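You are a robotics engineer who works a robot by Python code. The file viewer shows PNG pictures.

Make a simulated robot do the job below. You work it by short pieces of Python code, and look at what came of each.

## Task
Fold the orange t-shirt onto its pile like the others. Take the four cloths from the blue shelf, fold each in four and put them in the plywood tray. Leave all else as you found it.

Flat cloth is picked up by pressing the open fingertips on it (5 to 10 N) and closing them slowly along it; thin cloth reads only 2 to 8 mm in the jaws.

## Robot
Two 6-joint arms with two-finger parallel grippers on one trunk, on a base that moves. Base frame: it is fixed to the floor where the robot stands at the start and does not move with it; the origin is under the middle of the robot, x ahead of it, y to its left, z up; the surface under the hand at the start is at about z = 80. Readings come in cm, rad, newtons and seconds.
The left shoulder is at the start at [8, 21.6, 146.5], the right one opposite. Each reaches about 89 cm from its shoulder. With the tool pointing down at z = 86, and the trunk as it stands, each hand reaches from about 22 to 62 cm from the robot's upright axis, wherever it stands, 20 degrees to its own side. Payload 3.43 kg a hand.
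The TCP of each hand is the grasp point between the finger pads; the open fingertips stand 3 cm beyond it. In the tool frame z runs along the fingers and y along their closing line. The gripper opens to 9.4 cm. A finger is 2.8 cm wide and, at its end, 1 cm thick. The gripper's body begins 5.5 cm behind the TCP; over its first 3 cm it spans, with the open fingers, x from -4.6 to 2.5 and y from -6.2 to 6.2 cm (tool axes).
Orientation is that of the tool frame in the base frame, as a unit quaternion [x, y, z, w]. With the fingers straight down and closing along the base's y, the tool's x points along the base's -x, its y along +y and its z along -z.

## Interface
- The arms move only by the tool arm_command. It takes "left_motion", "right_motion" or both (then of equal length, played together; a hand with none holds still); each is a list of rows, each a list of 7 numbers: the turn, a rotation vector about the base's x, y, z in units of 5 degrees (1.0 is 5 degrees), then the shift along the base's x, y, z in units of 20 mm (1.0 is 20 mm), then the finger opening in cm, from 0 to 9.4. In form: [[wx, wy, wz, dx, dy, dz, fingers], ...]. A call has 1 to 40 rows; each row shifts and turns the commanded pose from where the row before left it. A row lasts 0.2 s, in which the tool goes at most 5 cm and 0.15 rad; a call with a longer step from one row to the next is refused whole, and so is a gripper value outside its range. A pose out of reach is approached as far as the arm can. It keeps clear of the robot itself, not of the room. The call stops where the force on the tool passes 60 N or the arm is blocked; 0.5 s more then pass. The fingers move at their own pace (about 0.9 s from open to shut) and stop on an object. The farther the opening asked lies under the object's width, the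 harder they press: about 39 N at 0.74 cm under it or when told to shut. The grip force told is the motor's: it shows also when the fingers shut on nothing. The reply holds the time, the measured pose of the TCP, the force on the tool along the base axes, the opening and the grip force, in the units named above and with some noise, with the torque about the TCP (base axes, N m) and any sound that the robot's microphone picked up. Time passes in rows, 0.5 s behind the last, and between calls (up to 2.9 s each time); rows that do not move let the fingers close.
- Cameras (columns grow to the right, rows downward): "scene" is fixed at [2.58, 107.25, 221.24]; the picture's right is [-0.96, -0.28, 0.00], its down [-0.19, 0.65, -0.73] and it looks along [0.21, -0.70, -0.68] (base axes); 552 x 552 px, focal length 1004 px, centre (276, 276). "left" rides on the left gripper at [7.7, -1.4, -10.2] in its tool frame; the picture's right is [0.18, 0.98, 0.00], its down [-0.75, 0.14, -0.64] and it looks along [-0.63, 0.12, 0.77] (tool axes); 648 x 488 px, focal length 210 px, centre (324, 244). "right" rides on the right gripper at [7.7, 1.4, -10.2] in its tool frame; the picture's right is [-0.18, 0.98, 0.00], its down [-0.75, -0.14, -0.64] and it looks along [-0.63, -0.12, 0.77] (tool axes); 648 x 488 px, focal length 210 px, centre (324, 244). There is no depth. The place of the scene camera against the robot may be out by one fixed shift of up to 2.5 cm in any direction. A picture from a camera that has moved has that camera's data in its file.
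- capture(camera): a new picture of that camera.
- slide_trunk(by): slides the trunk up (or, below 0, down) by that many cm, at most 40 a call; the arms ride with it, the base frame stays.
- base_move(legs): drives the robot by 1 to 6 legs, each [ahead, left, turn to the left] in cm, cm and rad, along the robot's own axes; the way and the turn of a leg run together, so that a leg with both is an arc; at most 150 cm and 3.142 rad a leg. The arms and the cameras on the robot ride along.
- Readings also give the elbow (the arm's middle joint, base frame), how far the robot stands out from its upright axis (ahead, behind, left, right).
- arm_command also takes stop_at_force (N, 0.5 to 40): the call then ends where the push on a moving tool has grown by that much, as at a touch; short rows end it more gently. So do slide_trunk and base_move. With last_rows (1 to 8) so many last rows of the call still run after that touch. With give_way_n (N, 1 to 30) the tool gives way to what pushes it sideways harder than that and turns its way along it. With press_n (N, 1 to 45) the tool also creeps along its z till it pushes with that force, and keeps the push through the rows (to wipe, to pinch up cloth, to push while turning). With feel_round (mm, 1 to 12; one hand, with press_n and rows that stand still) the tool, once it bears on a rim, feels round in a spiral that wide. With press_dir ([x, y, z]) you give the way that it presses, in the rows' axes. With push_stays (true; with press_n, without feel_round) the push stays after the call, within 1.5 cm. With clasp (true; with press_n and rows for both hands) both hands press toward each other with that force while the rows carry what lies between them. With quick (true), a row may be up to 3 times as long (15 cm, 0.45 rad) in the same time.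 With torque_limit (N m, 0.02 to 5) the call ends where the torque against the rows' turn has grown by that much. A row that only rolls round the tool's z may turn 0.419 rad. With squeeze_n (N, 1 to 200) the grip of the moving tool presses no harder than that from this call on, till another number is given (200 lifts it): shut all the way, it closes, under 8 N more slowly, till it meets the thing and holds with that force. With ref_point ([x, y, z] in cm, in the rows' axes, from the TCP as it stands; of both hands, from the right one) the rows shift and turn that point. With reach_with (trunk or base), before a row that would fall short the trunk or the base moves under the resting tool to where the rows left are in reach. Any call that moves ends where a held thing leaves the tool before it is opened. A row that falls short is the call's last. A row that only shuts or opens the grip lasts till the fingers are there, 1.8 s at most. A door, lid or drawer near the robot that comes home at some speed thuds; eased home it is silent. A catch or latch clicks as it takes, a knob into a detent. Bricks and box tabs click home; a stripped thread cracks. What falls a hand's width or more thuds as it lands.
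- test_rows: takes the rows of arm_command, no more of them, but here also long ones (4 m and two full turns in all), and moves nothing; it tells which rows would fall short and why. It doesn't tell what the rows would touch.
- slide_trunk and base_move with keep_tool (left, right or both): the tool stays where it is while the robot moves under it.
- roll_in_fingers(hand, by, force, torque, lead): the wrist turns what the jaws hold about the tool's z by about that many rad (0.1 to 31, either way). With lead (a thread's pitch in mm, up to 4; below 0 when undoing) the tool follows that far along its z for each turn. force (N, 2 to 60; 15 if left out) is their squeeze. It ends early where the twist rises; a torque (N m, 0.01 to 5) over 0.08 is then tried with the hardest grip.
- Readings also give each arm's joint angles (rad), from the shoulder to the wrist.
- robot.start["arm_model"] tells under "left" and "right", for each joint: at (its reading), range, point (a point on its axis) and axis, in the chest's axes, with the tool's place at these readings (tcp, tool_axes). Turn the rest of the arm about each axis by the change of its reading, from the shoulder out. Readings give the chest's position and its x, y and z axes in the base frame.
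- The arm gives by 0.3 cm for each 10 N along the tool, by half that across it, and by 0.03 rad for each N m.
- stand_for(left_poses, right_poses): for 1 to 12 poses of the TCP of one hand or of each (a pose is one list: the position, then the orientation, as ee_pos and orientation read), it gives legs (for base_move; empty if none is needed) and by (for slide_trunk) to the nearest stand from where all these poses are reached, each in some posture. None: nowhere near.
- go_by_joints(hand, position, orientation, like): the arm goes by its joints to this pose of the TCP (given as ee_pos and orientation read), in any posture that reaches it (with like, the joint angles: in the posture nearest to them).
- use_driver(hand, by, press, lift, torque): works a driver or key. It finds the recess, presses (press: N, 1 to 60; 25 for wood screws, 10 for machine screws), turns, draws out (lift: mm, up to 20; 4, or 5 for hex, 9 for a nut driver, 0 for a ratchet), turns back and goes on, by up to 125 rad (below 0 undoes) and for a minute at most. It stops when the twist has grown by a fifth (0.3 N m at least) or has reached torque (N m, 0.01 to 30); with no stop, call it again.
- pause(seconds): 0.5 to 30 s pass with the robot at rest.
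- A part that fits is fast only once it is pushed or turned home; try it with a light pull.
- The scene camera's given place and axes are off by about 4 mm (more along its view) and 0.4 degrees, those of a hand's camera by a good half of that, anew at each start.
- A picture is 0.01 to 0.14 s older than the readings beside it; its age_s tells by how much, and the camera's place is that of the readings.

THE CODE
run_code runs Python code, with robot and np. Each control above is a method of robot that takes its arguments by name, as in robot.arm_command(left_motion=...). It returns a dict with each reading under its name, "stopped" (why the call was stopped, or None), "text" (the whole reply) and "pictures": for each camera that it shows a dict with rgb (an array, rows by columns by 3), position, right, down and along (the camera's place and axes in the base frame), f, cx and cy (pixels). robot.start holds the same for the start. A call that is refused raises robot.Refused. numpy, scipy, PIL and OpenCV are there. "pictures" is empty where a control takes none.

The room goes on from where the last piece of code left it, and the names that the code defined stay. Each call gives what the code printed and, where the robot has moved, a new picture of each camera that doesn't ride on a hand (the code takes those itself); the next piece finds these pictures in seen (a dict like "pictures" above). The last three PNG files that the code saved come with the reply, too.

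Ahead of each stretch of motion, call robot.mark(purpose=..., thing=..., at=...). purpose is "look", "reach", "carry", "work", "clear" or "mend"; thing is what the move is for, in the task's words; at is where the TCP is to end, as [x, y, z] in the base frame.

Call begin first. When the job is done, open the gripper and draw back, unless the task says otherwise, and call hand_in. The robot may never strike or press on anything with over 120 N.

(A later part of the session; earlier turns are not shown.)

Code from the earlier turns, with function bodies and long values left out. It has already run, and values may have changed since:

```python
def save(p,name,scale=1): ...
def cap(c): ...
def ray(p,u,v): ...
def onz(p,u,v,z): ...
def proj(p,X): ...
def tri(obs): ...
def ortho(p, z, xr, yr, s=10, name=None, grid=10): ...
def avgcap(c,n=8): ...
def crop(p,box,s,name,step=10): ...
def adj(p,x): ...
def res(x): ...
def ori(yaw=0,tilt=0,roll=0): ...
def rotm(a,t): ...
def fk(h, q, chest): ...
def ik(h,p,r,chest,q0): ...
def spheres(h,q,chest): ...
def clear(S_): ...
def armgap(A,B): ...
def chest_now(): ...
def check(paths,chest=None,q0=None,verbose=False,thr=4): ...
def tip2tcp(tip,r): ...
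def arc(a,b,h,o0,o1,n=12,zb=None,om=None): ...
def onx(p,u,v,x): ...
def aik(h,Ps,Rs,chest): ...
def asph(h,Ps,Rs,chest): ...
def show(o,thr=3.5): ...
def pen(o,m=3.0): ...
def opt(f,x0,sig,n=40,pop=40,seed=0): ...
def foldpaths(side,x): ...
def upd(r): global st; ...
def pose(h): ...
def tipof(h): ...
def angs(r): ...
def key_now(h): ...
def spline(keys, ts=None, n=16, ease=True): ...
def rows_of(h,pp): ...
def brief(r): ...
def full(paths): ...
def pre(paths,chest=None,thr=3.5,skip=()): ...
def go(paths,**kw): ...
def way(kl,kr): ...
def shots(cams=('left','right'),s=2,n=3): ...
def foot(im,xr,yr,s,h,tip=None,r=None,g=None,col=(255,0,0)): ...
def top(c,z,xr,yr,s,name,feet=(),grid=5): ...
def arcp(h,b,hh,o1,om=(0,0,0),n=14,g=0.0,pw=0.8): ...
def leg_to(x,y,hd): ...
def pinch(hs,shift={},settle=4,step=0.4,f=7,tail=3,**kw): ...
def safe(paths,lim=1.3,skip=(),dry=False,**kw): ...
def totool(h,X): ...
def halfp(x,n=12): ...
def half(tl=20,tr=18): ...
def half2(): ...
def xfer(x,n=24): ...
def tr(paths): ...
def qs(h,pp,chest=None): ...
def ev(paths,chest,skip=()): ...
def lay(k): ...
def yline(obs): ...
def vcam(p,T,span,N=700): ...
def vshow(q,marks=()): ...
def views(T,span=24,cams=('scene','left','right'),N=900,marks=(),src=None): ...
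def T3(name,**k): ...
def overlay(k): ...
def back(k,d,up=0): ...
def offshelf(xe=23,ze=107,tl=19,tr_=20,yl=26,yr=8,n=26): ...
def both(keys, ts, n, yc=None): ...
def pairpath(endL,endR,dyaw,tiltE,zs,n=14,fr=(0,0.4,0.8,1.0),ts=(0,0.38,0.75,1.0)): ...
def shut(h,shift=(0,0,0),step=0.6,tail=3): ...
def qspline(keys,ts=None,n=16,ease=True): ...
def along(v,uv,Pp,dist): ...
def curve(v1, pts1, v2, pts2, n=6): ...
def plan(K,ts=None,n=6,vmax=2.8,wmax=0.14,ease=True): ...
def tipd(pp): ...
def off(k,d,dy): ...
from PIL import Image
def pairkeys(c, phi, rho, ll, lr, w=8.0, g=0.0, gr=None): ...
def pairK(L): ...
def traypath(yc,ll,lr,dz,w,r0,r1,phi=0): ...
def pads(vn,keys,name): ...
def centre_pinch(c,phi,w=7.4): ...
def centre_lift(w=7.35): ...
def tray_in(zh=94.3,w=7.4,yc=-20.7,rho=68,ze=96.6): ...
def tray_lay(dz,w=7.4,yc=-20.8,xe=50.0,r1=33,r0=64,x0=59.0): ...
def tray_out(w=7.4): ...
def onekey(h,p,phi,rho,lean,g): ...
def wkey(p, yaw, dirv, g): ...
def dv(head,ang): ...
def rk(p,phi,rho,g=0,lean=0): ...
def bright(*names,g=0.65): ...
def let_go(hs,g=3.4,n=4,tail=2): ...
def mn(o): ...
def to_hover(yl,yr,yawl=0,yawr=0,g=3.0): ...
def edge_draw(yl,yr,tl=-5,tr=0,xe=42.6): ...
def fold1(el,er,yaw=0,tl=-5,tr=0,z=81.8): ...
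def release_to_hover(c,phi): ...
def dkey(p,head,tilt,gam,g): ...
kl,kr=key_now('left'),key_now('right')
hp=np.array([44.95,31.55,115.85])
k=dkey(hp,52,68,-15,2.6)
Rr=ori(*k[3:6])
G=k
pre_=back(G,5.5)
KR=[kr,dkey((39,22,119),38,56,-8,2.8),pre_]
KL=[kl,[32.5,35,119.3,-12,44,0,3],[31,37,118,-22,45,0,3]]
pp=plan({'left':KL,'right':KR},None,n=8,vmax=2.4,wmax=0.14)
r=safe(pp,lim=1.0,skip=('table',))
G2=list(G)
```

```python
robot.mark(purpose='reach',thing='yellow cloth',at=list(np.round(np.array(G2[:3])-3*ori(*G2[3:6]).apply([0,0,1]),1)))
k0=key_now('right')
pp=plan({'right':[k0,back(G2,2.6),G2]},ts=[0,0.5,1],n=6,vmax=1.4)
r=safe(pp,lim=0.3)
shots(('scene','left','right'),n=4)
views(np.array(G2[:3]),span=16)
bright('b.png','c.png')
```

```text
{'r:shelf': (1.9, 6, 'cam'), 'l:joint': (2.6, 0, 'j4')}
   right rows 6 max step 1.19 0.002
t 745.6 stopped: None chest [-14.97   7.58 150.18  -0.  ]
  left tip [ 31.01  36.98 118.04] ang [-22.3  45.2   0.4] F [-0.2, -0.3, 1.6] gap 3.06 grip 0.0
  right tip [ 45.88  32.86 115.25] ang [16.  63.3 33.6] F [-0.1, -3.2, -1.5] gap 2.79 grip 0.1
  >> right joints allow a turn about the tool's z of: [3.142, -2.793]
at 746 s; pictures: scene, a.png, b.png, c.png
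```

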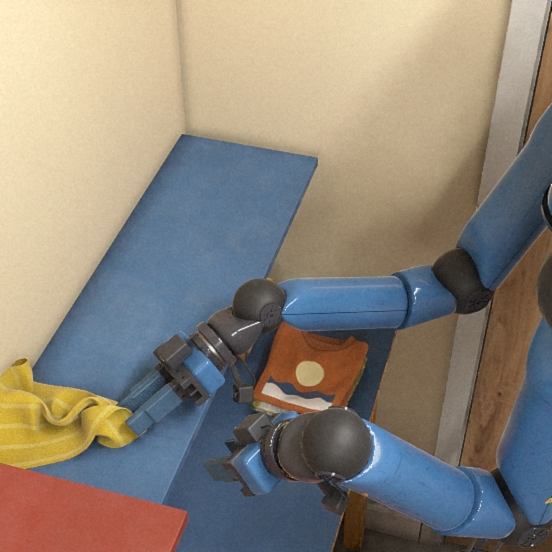

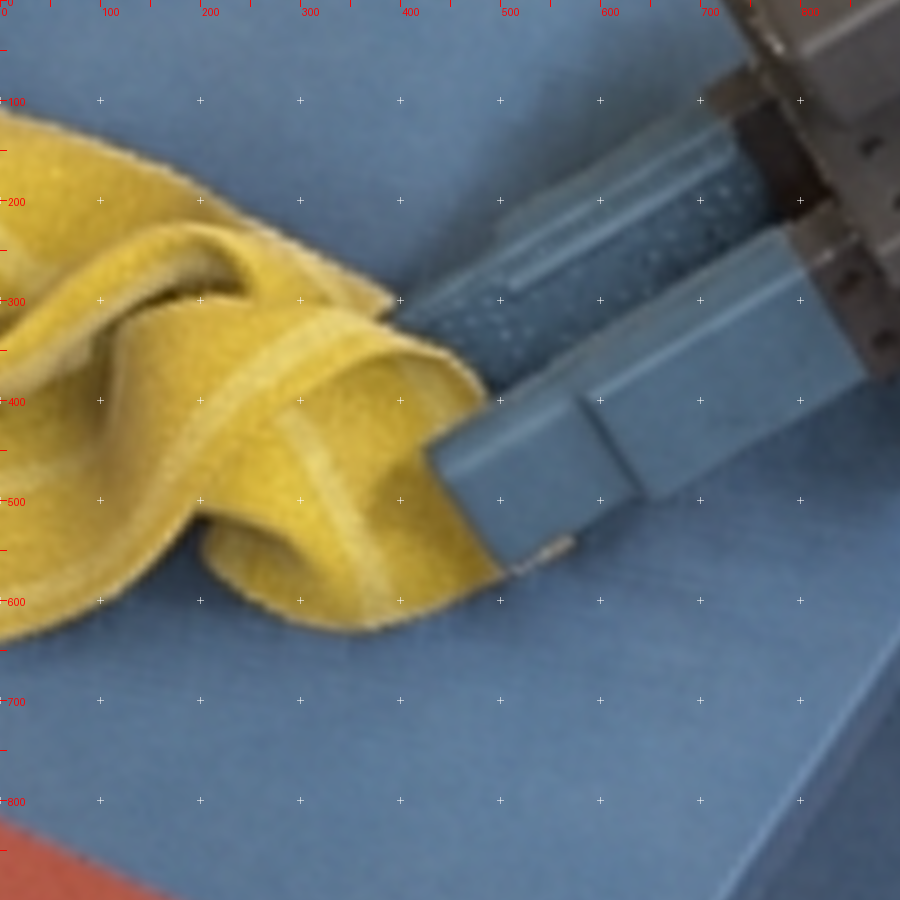

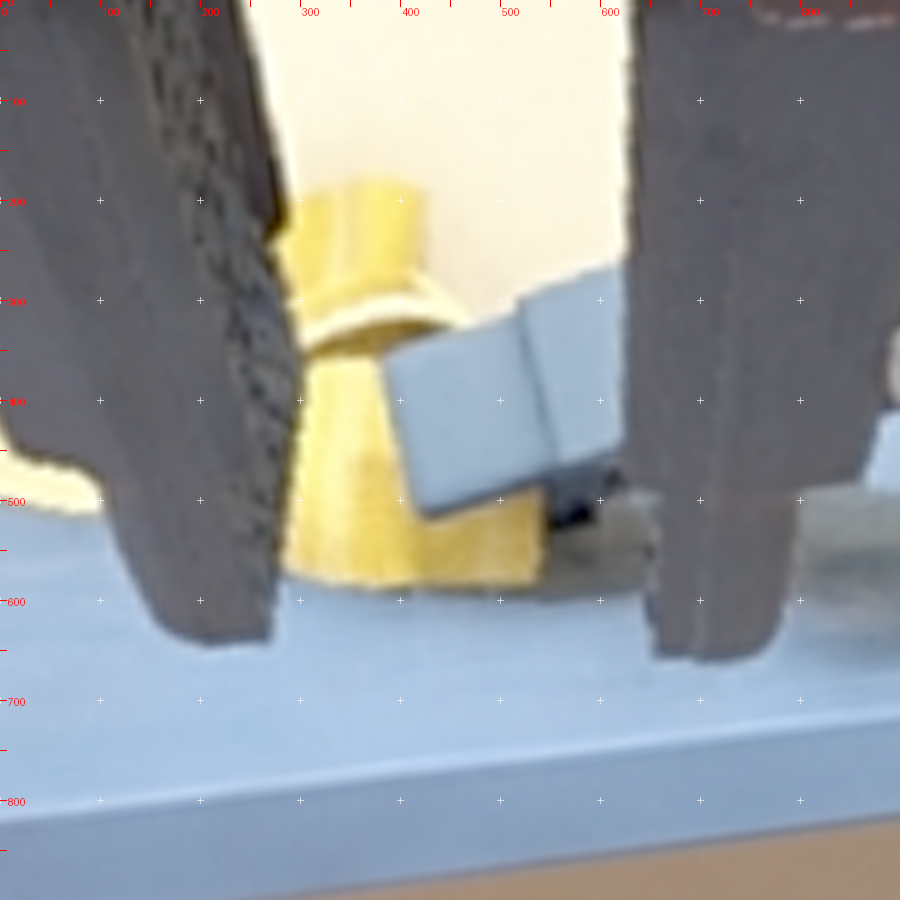

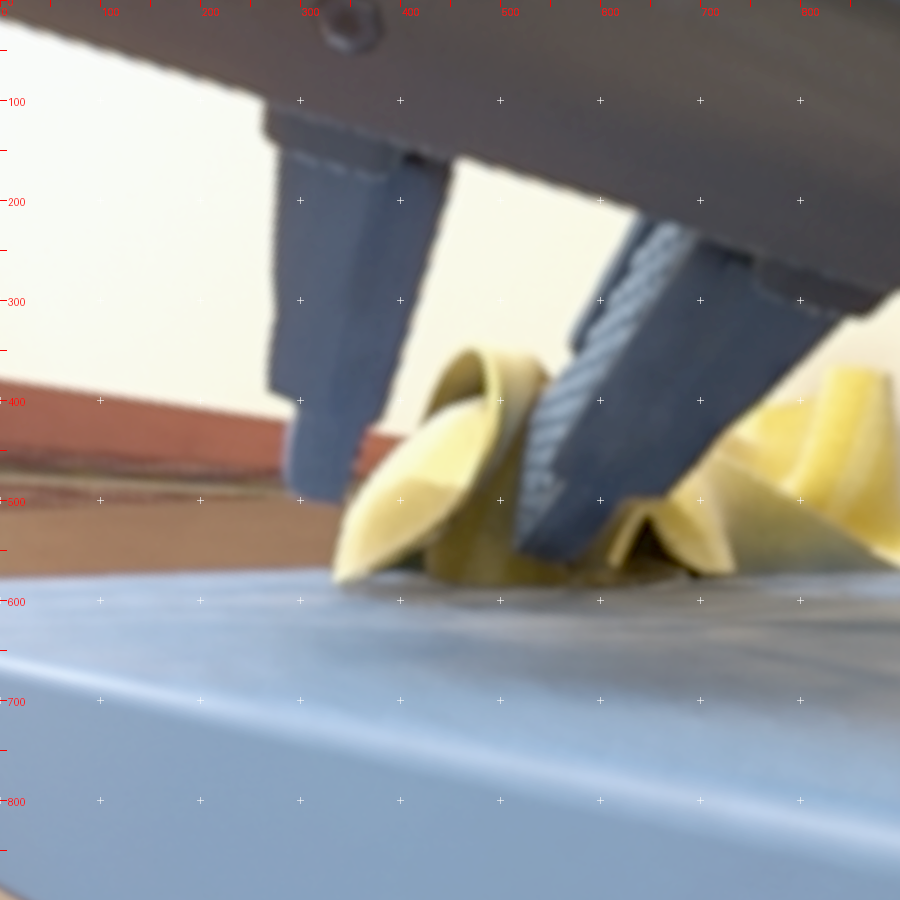

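```python
r=shut('right')
shots(('scene','left','right'),n=4)
views(np.array(G2[:3]),span=16)
bright('b.png','c.png')
```

```text
t 748.0 stopped: None chest [-14.98   7.57 150.18  -0.  ]
  left tip [ 31.    36.97 118.05] ang [-22.3  45.2   0.4] F [-0.2, -0.3, 1.6] gap 3.06 grip 0.0
  right tip [ 45.89  32.88 115.23] ang [16.1 63.8 33.3] F [-0.7, -3.8, -2.0] gap 0.18 grip 38.8
  >> right joints allow a turn about the tool's z of: [3.142, -2.793]
at 748 s; pictures: scene, a.png, b.png, c.png
```

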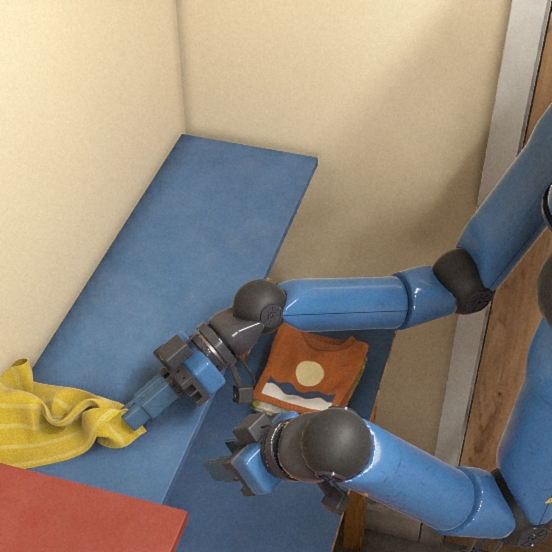

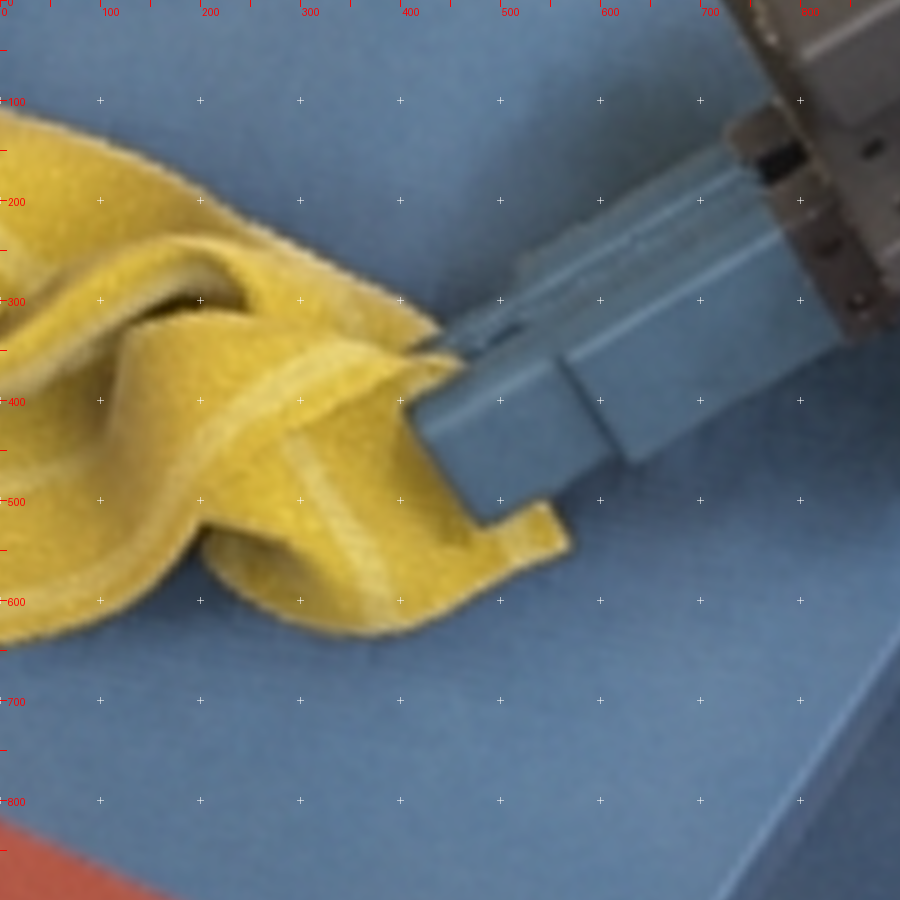

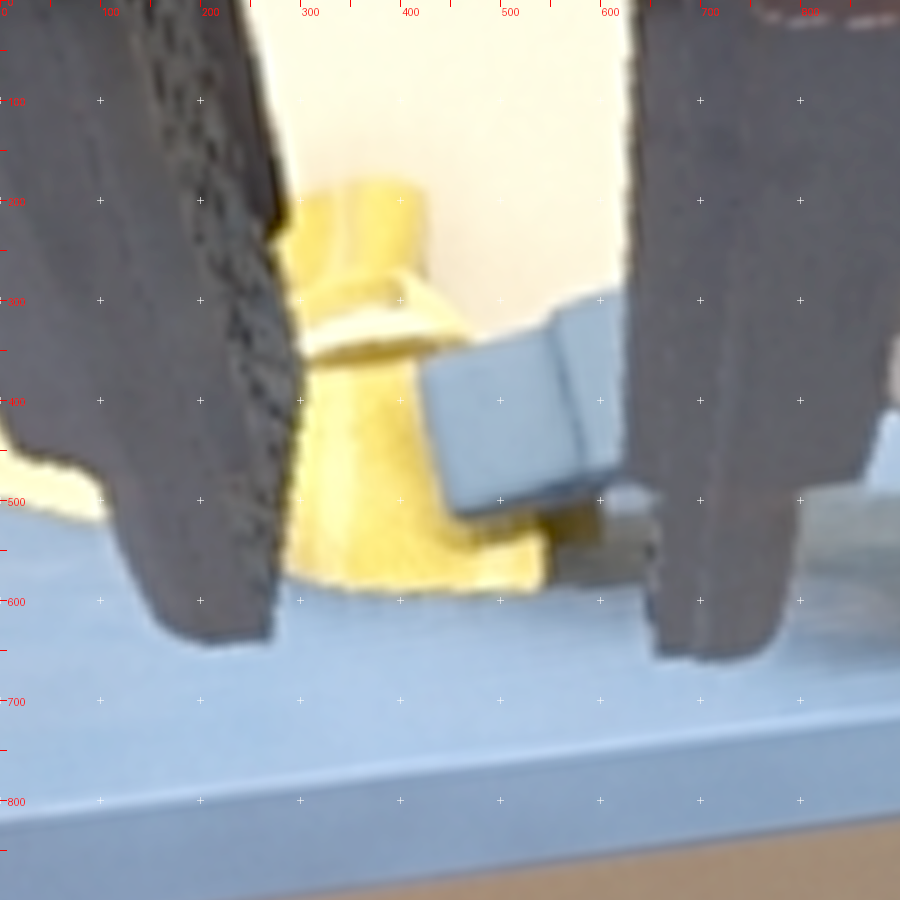

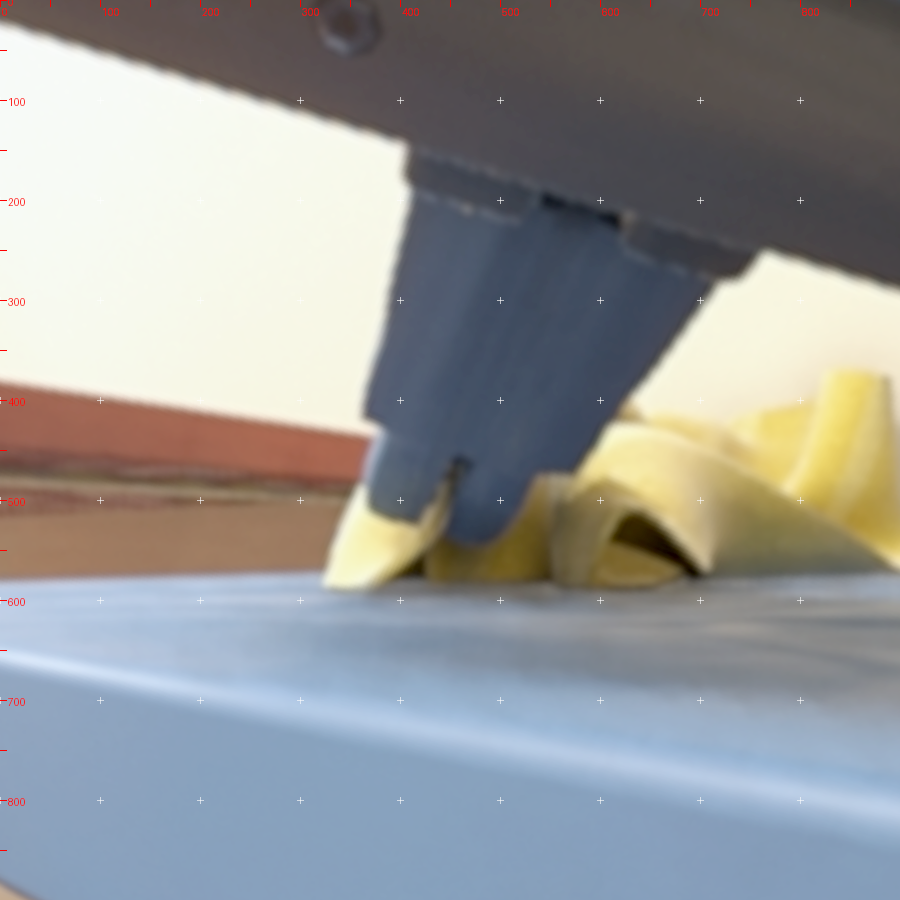

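```python
kr=key_now('right'); kl=key_now('left')
for y in range(20,120,5):
    k=wkey(kr[:3],y,ori(*kr[3:6]).apply([0,0,1]),0)
    print(y, round(np.degrees((ori(*k[3:6])*ori(*kr[3:6]).inv()).magnitude()),1), end='; ')
```

```text
20 17.2; 25 12.2; 30 7.2; 35 2.2; 40 2.8; 45 7.8; 50 12.8; 55 17.8; 60 22.8; 65 27.8; 70 32.8; 75 37.8; 80 42.8; 85 47.8; 90 52.8; 95 57.8; 100 62.8; 105 67.8; 110 72.8; 115 77.8;
at 748 s; pictures: none, as the robot has not moved
```

```python
ch=chest_now()
res=[]
import itertools
for x,y,z in itertools.product([18,22,26],[8,14,20],[122,128,134,140]):
    best=None
    for yaw,hd,an in [(75,30,50),(75,50,60),(90,30,50),(90,50,60),(75,60,75),(90,70,70),(60,60,85),(100,20,45)]:
        k=wkey((x,y,z),yaw,dv(hd,an),0)
        pp={'right':qspline([kr,wkey((40,26,121),50,dv(50,66),0),k],None,6)}
        try: o=ev(full(pp),ch,('table',))
        except Exception as e: continue
        m=min((v[0]-(0 if kk.split(':')[-1] in('joint','dq','reach','trunk') else 1.0),kk,v[2]) for kk,v in o.items() if v[1]>0 and kk.startswith('r'))
        if best is None or m[0]>best[0][0]: best=(m,yaw,hd,an)
    print((x,y,z),'d',round(np.hypot(37.75-x,z-113),1),best)
```

```text
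(18, 8, 122) d 21.7 ((np.float64(0.5020885683100795), 'r:dq', ''), 60, 60, 85)
(18, 8, 128) d 24.8 ((np.float64(-1.6334652275753125), 'r:joint', 'j4'), 60, 60, 85)
(18, 8, 134) d 28.8 ((np.float64(-4.603178285413412), 'r:joint', 'j4'), 60, 60, 85)
(18, 8, 140) d 33.5 ((np.float64(-5.770039520668675), 'r:joint', 'j4'), 90, 70, 70)
(18, 14, 122) d 21.7 ((np.float64(2.333366033928792), 'r:joint', 'j4'), 60, 60, 85)
(18, 14, 128) d 24.8 ((np.float64(-0.9036116063678534), 'r:joint', 'j4'), 60, 60, 85)
(18, 14, 134) d 28.8 ((np.float64(-3.7223101769356948), 'r:joint', 'j4'), 60, 60, 85)
(18, 14, 140) d 33.5 ((np.float64(-4.899725467618952), 'r:joint', 'j4'), 90, 70, 70)
(18, 20, 122) d 21.7 ((np.float64(3.697480838212126), 'r:joint', 'j4'), 60, 60, 85)
(18, 20, 128) d 24.8 ((np.float64(0.6560500623283527), 'r:joint', 'j4'), 60, 60, 85)
(18, 20, 134) d 28.8 ((np.float64(-1.903424865456227), 'r:joint', 'j4'), 60, 60, 85)
(18, 20, 140) d 33.5 ((np.float64(-3.017786474504094), 'r:joint', 'j4'), 90, 70, 70)
(22, 8, 122) d 18.1 ((np.float64(1.761187494874621), 'r:joint', 'j4'), 90, 70, 70)
(22, 8, 128) d 21.8 ((np.float64(-0.09168383390439239), 'r:joint', 'j4'), 60, 60, 85)
(22, 8, 134) d 26.2 ((np.float64(-2.405077690869426), 'r:joint', 'j4'), 90, 70, 70)
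(22, 8, 140) d 31.3 ((np.float64(-3.2820166027473174), 'r:joint', 'j4'), 90, 70, 70)
(22, 14, 122) d 18.1 ((np.float64(3.0949082347769585), 'r:dq', ''), 60, 60, 85)
(22, 14, 128) d 21.8 ((np.float64(0.5831223496840199), 'r:joint', 'j4'), 60, 60, 85)
(22, 14, 134) d 26.2 ((np.float64(-1.7179235195110376), 'r:joint', 'j4'), 90, 70, 70)
(22, 14, 140) d 31.3 ((np.float64(-2.5565723700728604), 'r:joint', 'j4'), 90, 70, 70)
(22, 20, 122) d 18.1 ((np.float64(4.9395927789827265), 'r:joint', 'j4'), 60, 60, 85)
(22, 20, 128) d 21.8 ((np.float64(2.04228044289553), 'r:joint', 'j4'), 60, 60, 85)
(22, 20, 134) d 26.2 ((np.float64(-0.16313138367898716), 'r:joint', 'j4'), 90, 70, 70)
(22, 20, 140) d 31.3 ((np.float64(-0.9299391884511365), 'r:joint', 'j4'), 90, 70, 70)
(26, 8, 122) d 14.8 ((np.float64(2.799933562030983), 'r:joint', 'j4'), 75, 60, 75)
(26, 8, 128) d 19.1 ((np.float64(1.6995418536795182), 'r:joint', 'j4'), 60, 60, 85)
(26, 8, 134) d 24.1 ((np.float64(0.0025842787635976805), 'r:joint', 'j4'), 90, 70, 70)
(26, 8, 140) d 29.4 ((np.float64(-0.7575794012401715), 'r:joint', 'j4'), 90, 70, 70)
(26, 14, 122) d 14.8 ((np.float64(3.4762637251312523), 'r:joint', 'j4'), 75, 60, 75)
(26, 14, 128) d 19.1 ((np.float64(2.3239603783564444), 'r:joint', 'j4'), 60, 60, 85)
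(26, 14, 134) d 24.1 ((np.float64(0.607581077313224), 'r:joint', 'j4'), 90, 70, 70)
(26, 14, 140) d 29.4 ((np.float64(-0.12973539138452672), 'r:joint', 'j4'), 90, 70, 70)
(26, 20, 122) d 14.8 ((np.float64(5.265801167542032), 'r:dq', ''), 60, 60, 85)
(26, 20, 128) d 19.1 ((np.float64(3.6885283608652575), 'r:joint', 'j4'), 60, 60, 85)
(26, 20, 134) d 24.1 ((np.float64(2.0023082485433186), 'r:joint', 'j4'), 90, 70, 70)
(26, 20, 140) d 29.4 ((np.float64(1.3102911290409214), 'r:joint', 'j4'), 90, 70, 70)
at 748 s; pictures: none, as the robot has not moved
```

```python
kr=key_now('right'); kl=key_now('left')
Rk=[kr,wkey((42.5,29,121),45,dv(54,68),0),wkey((33.5,24,133),68,dv(62,71),0),wkey((26.8,21,140.5),88,dv(68,71),0)]
Lk=[kl,[28,37,113,-38,52,0,2.8],[25.5,35.5,106,-56,60,0,2.5],[24.5,34,102,-64,65,0,2.3]]
pp=plan({'right':Rk,'left':Lk},ts=[0,0.25,0.68,1],n=14,vmax=2.8)
safe(pp,dry=True)
# the way down afterwards, for planning only
Rk2=[Rk[-1],wkey((27.5,18,127),102,dv(45,58),0),wkey((31,14.5,113.8),117,dv(8,35),0)]
Lk2=[Lk[-1],[24.8,32,100.5,-66,66,0,2.3],[25,30,99,-68,67,0,2.3]]
pp2=plan({'right':Rk+Rk2[1:],'left':Lk+Lk2[1:]},ts=[0,0.25,0.68,1,1.4,1.8],n=26,vmax=2.8)
safe(pp2,dry=True)
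```

```text
{'r:joint': (1.7, 18, 'j4'), 'r:shelf': (1.8, 0, 'cam'), 'l:joint': (1.5, 18, 'j6')}
   right rows 18 max step 2.75 0.063
   left rows 18 max step 1.34 0.065
ok (dry)
{'r:joint': (0.9, 23, 'j4'), 'r:shelf': (1.8, 0, 'cam'), 'l:joint': (1.5, 18, 'j6')}
   right rows 35 max step 2.8 0.121
   left rows 35 max step 1.09 0.049
ok (dry)
at 748 s; pictures: scene
```

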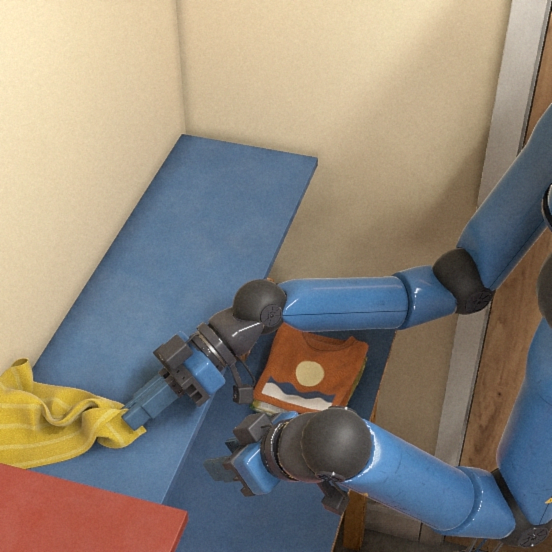

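```python
robot.mark(purpose='carry',thing='yellow cloth',at=[26,18.5,141.5])
r=safe(pp)
shots(('scene','left','right'),n=3)
```

```text
{'r:joint': (1.7, 18, 'j4'), 'r:shelf': (1.8, 0, 'cam'), 'l:joint': (1.5, 18, 'j6')}
   right rows 18 max step 2.75 0.063
   left rows 18 max step 1.34 0.065
t 752.1 stopped: None chest [-14.98   7.58 150.18  -0.  ]
  left tip [ 24.53  33.97 102.04] ang [-63.6  65.1  -0.4] F [-2.7, 1.9, 2.5] gap 2.46 grip 0.1
  right tip [ 26.77  20.95 140.51] ang [116.2  62.7 -44.9] F [0.2, -4.3, -4.4] gap 0.18 grip 38.8
  >> left joints allow a turn about the tool's z of: [1.222, -4.538]
  >> right joints allow a turn about the tool's z of: [3.491, -2.443]
at 753 s; pictures: scene, scene.png, left.png, right.png
```

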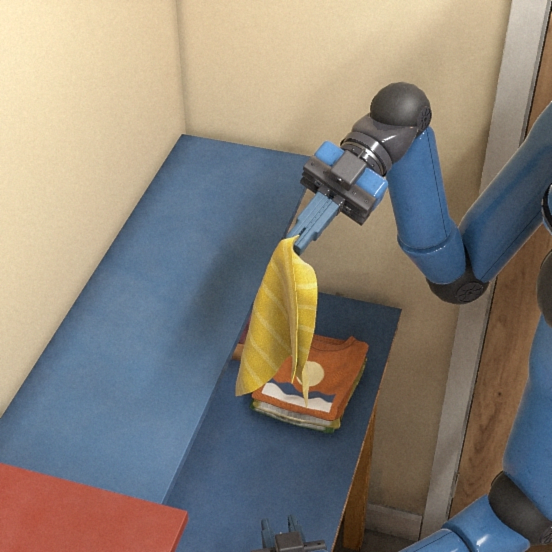

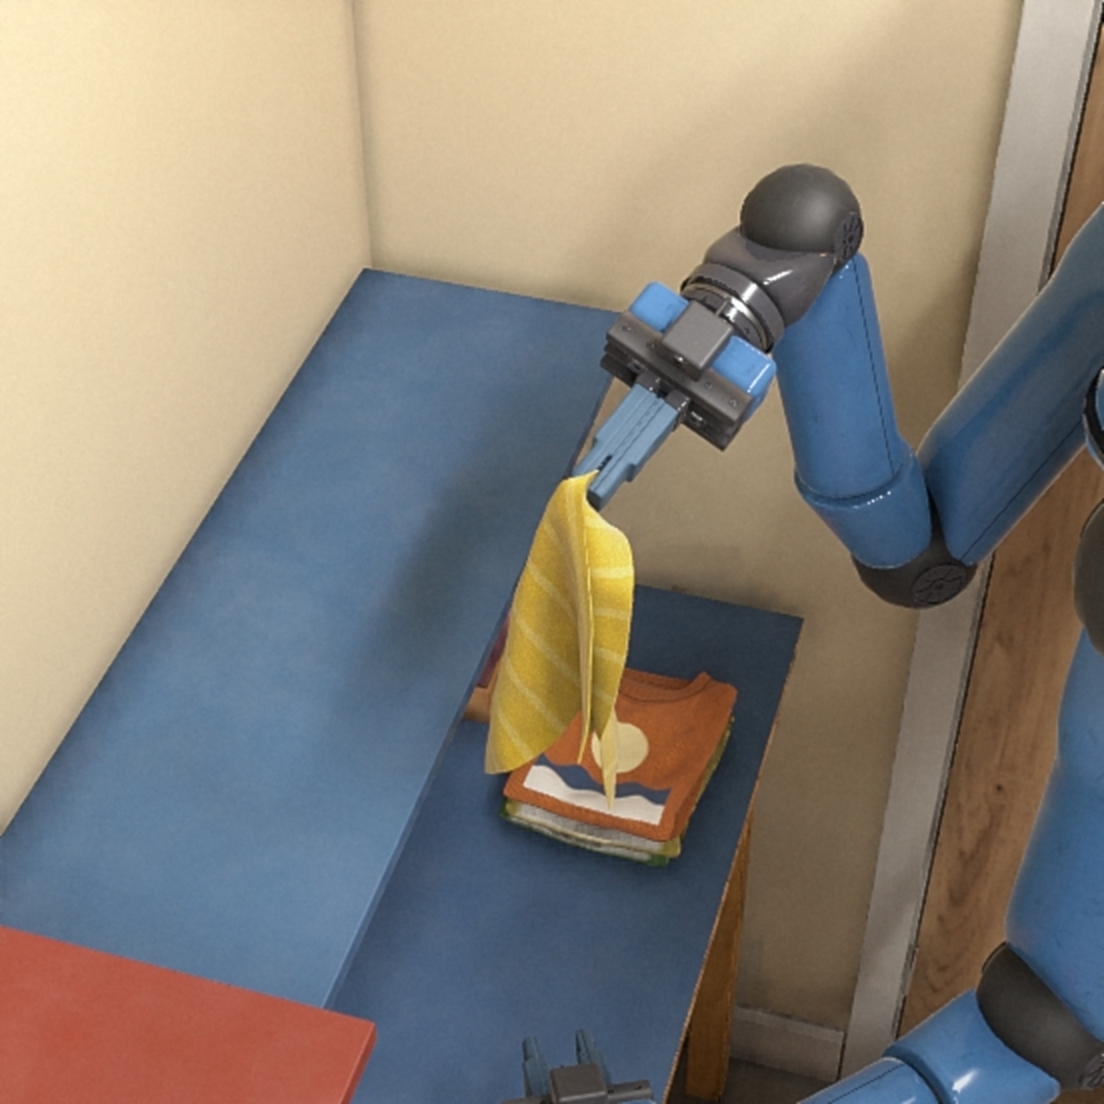

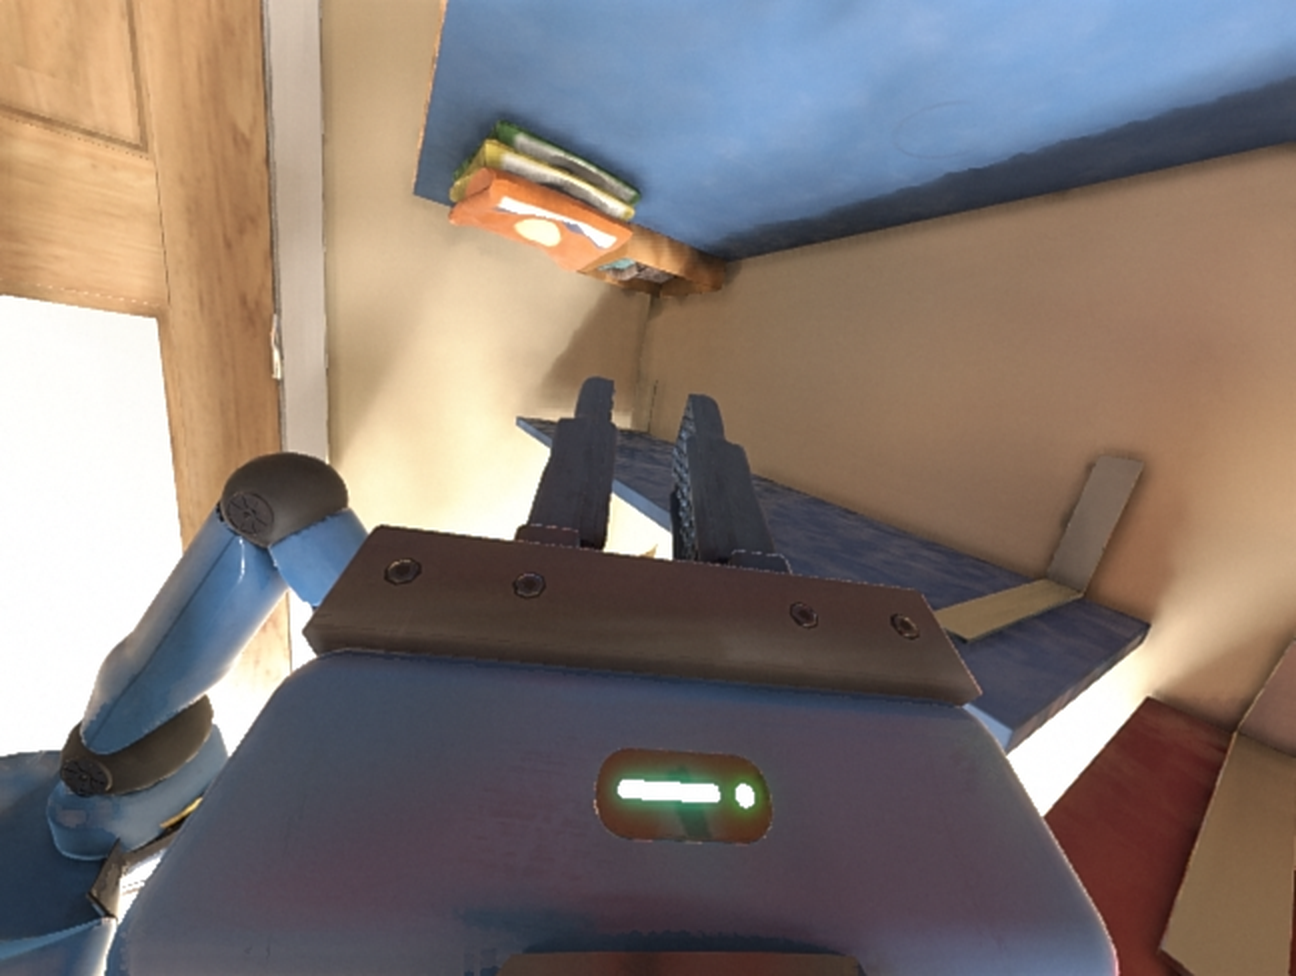

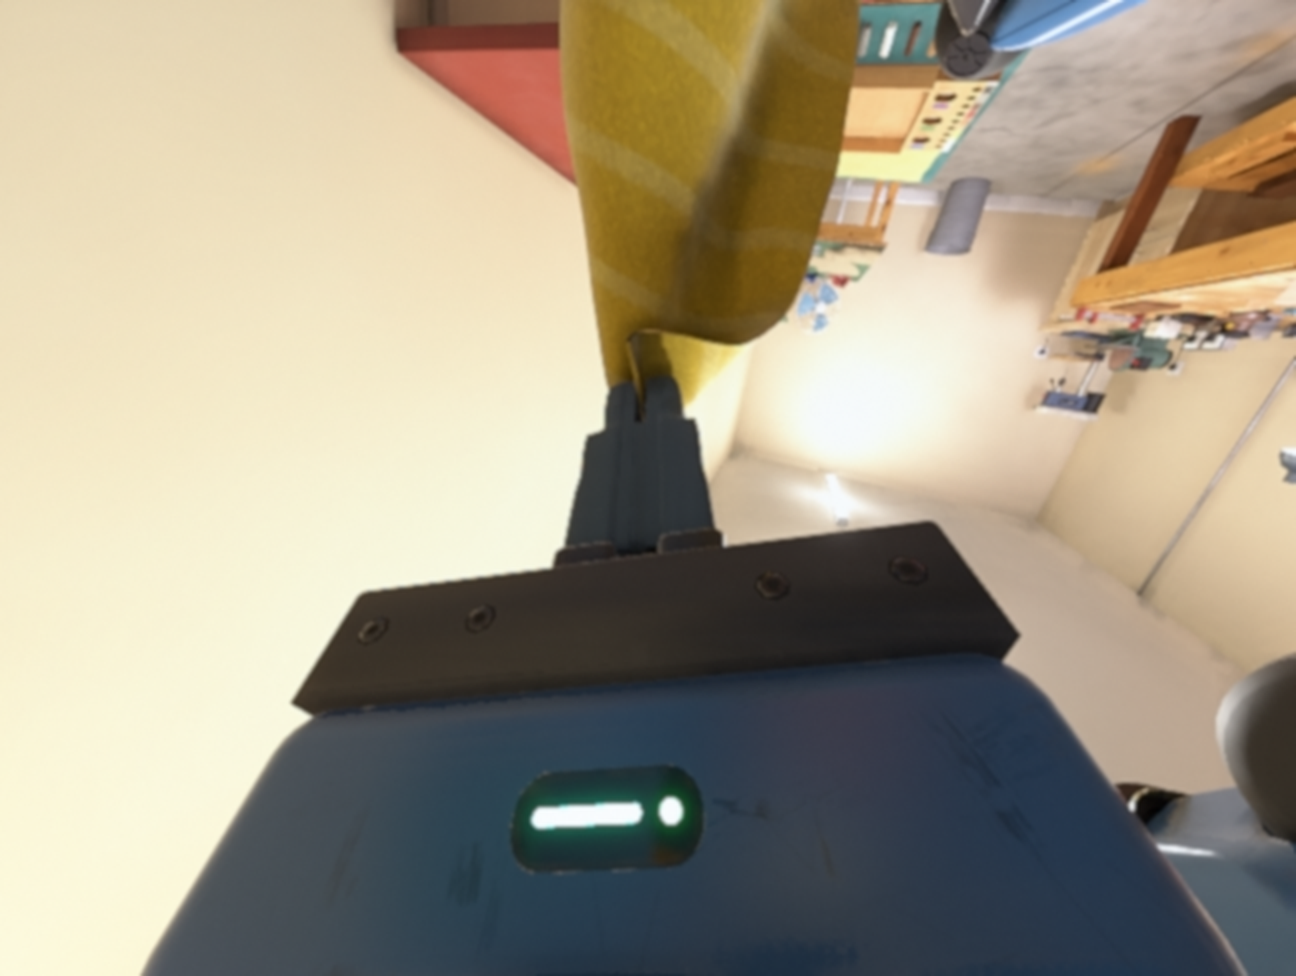

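```python
shots(('scene',),n=5)
views(np.array([26.8,22,125]),span=40,cams=('scene',))
print(ori(*key_now('right')[3:6]).as_matrix().round(2))
```

```text
[[ 0.2  -0.91  0.36]
 [-0.41  0.25  0.88]
 [-0.89 -0.32 -0.32]]
at 756 s; pictures: scene.png, a.png
```

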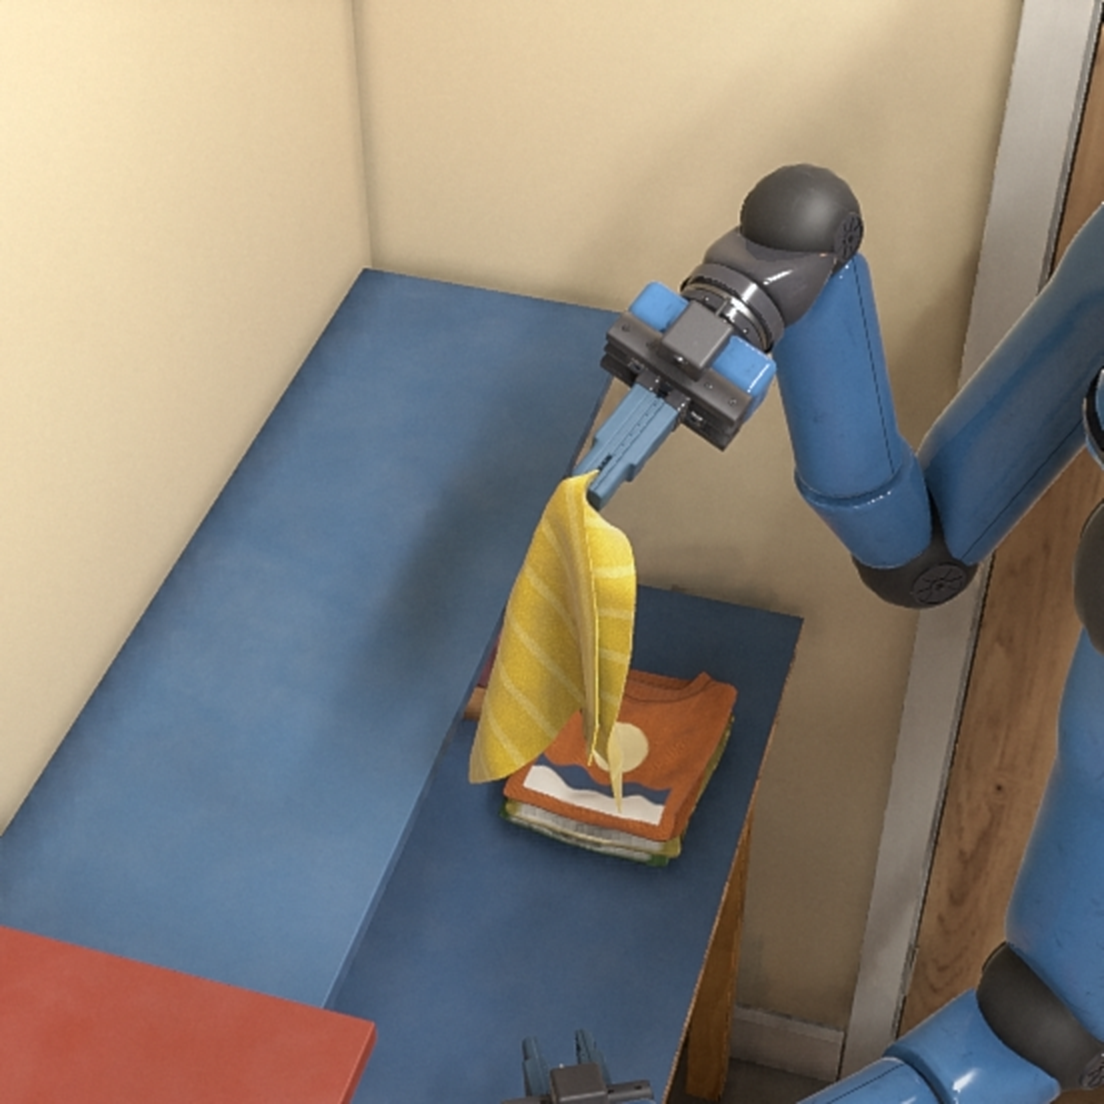

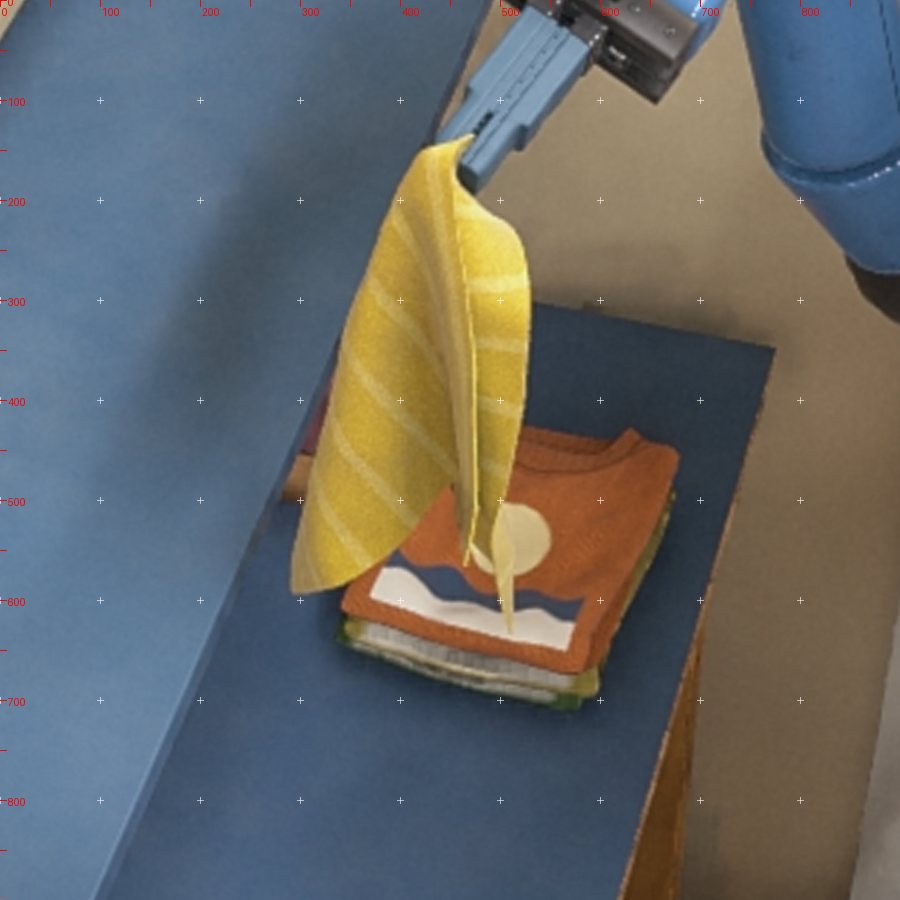

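```python
kr=key_now('right'); kl=key_now('left')
Rk2=[kr,wkey((27.3,18.5,127),89,dv(66,67),0),wkey((29.5,14.5,114),90,dv(62,60),0)]
Lk2=[kl,[24.7,33,100.8,-67,66,0,2.3],[25,31.5,99.5,-70,67,0,2.3]]
pp2=plan({'right':Rk2,'left':Lk2},ts=[0,0.5,1],n=14,vmax=2.6)
robot.mark(purpose='carry',thing='yellow cloth',at=[28.3,12.2,115.5])
r=safe(pp2)
shots(('scene','left','right'),n=3)
```

```text
{'r:joint': (1.6, 0, 'j4'), 'l:joint': (1.5, 3, 'j6')}
   right rows 14 max step 2.5 0.025
   left rows 14 max step 0.34 0.01
t 759.7 stopped: None chest [-14.98   7.56 150.18  -0.  ]
  left tip [24.96 31.59 99.51] ang [-69.8  66.7  -0.3] F [-1.5, 1.2, 0.9] gap 2.46 grip 0.1
  right tip [ 29.57  14.61 114.12] ang [108.4  49.9 -39. ] F [1.0, -3.7, -1.2] gap 0.18 grip 39.3
  >> left joints allow a turn about the tool's z of: [1.222, -4.712]
  >> right joints allow a turn about the tool's z of: [4.014, -1.745]
at 761 s; pictures: scene, scene.png, left.png, right.png
```

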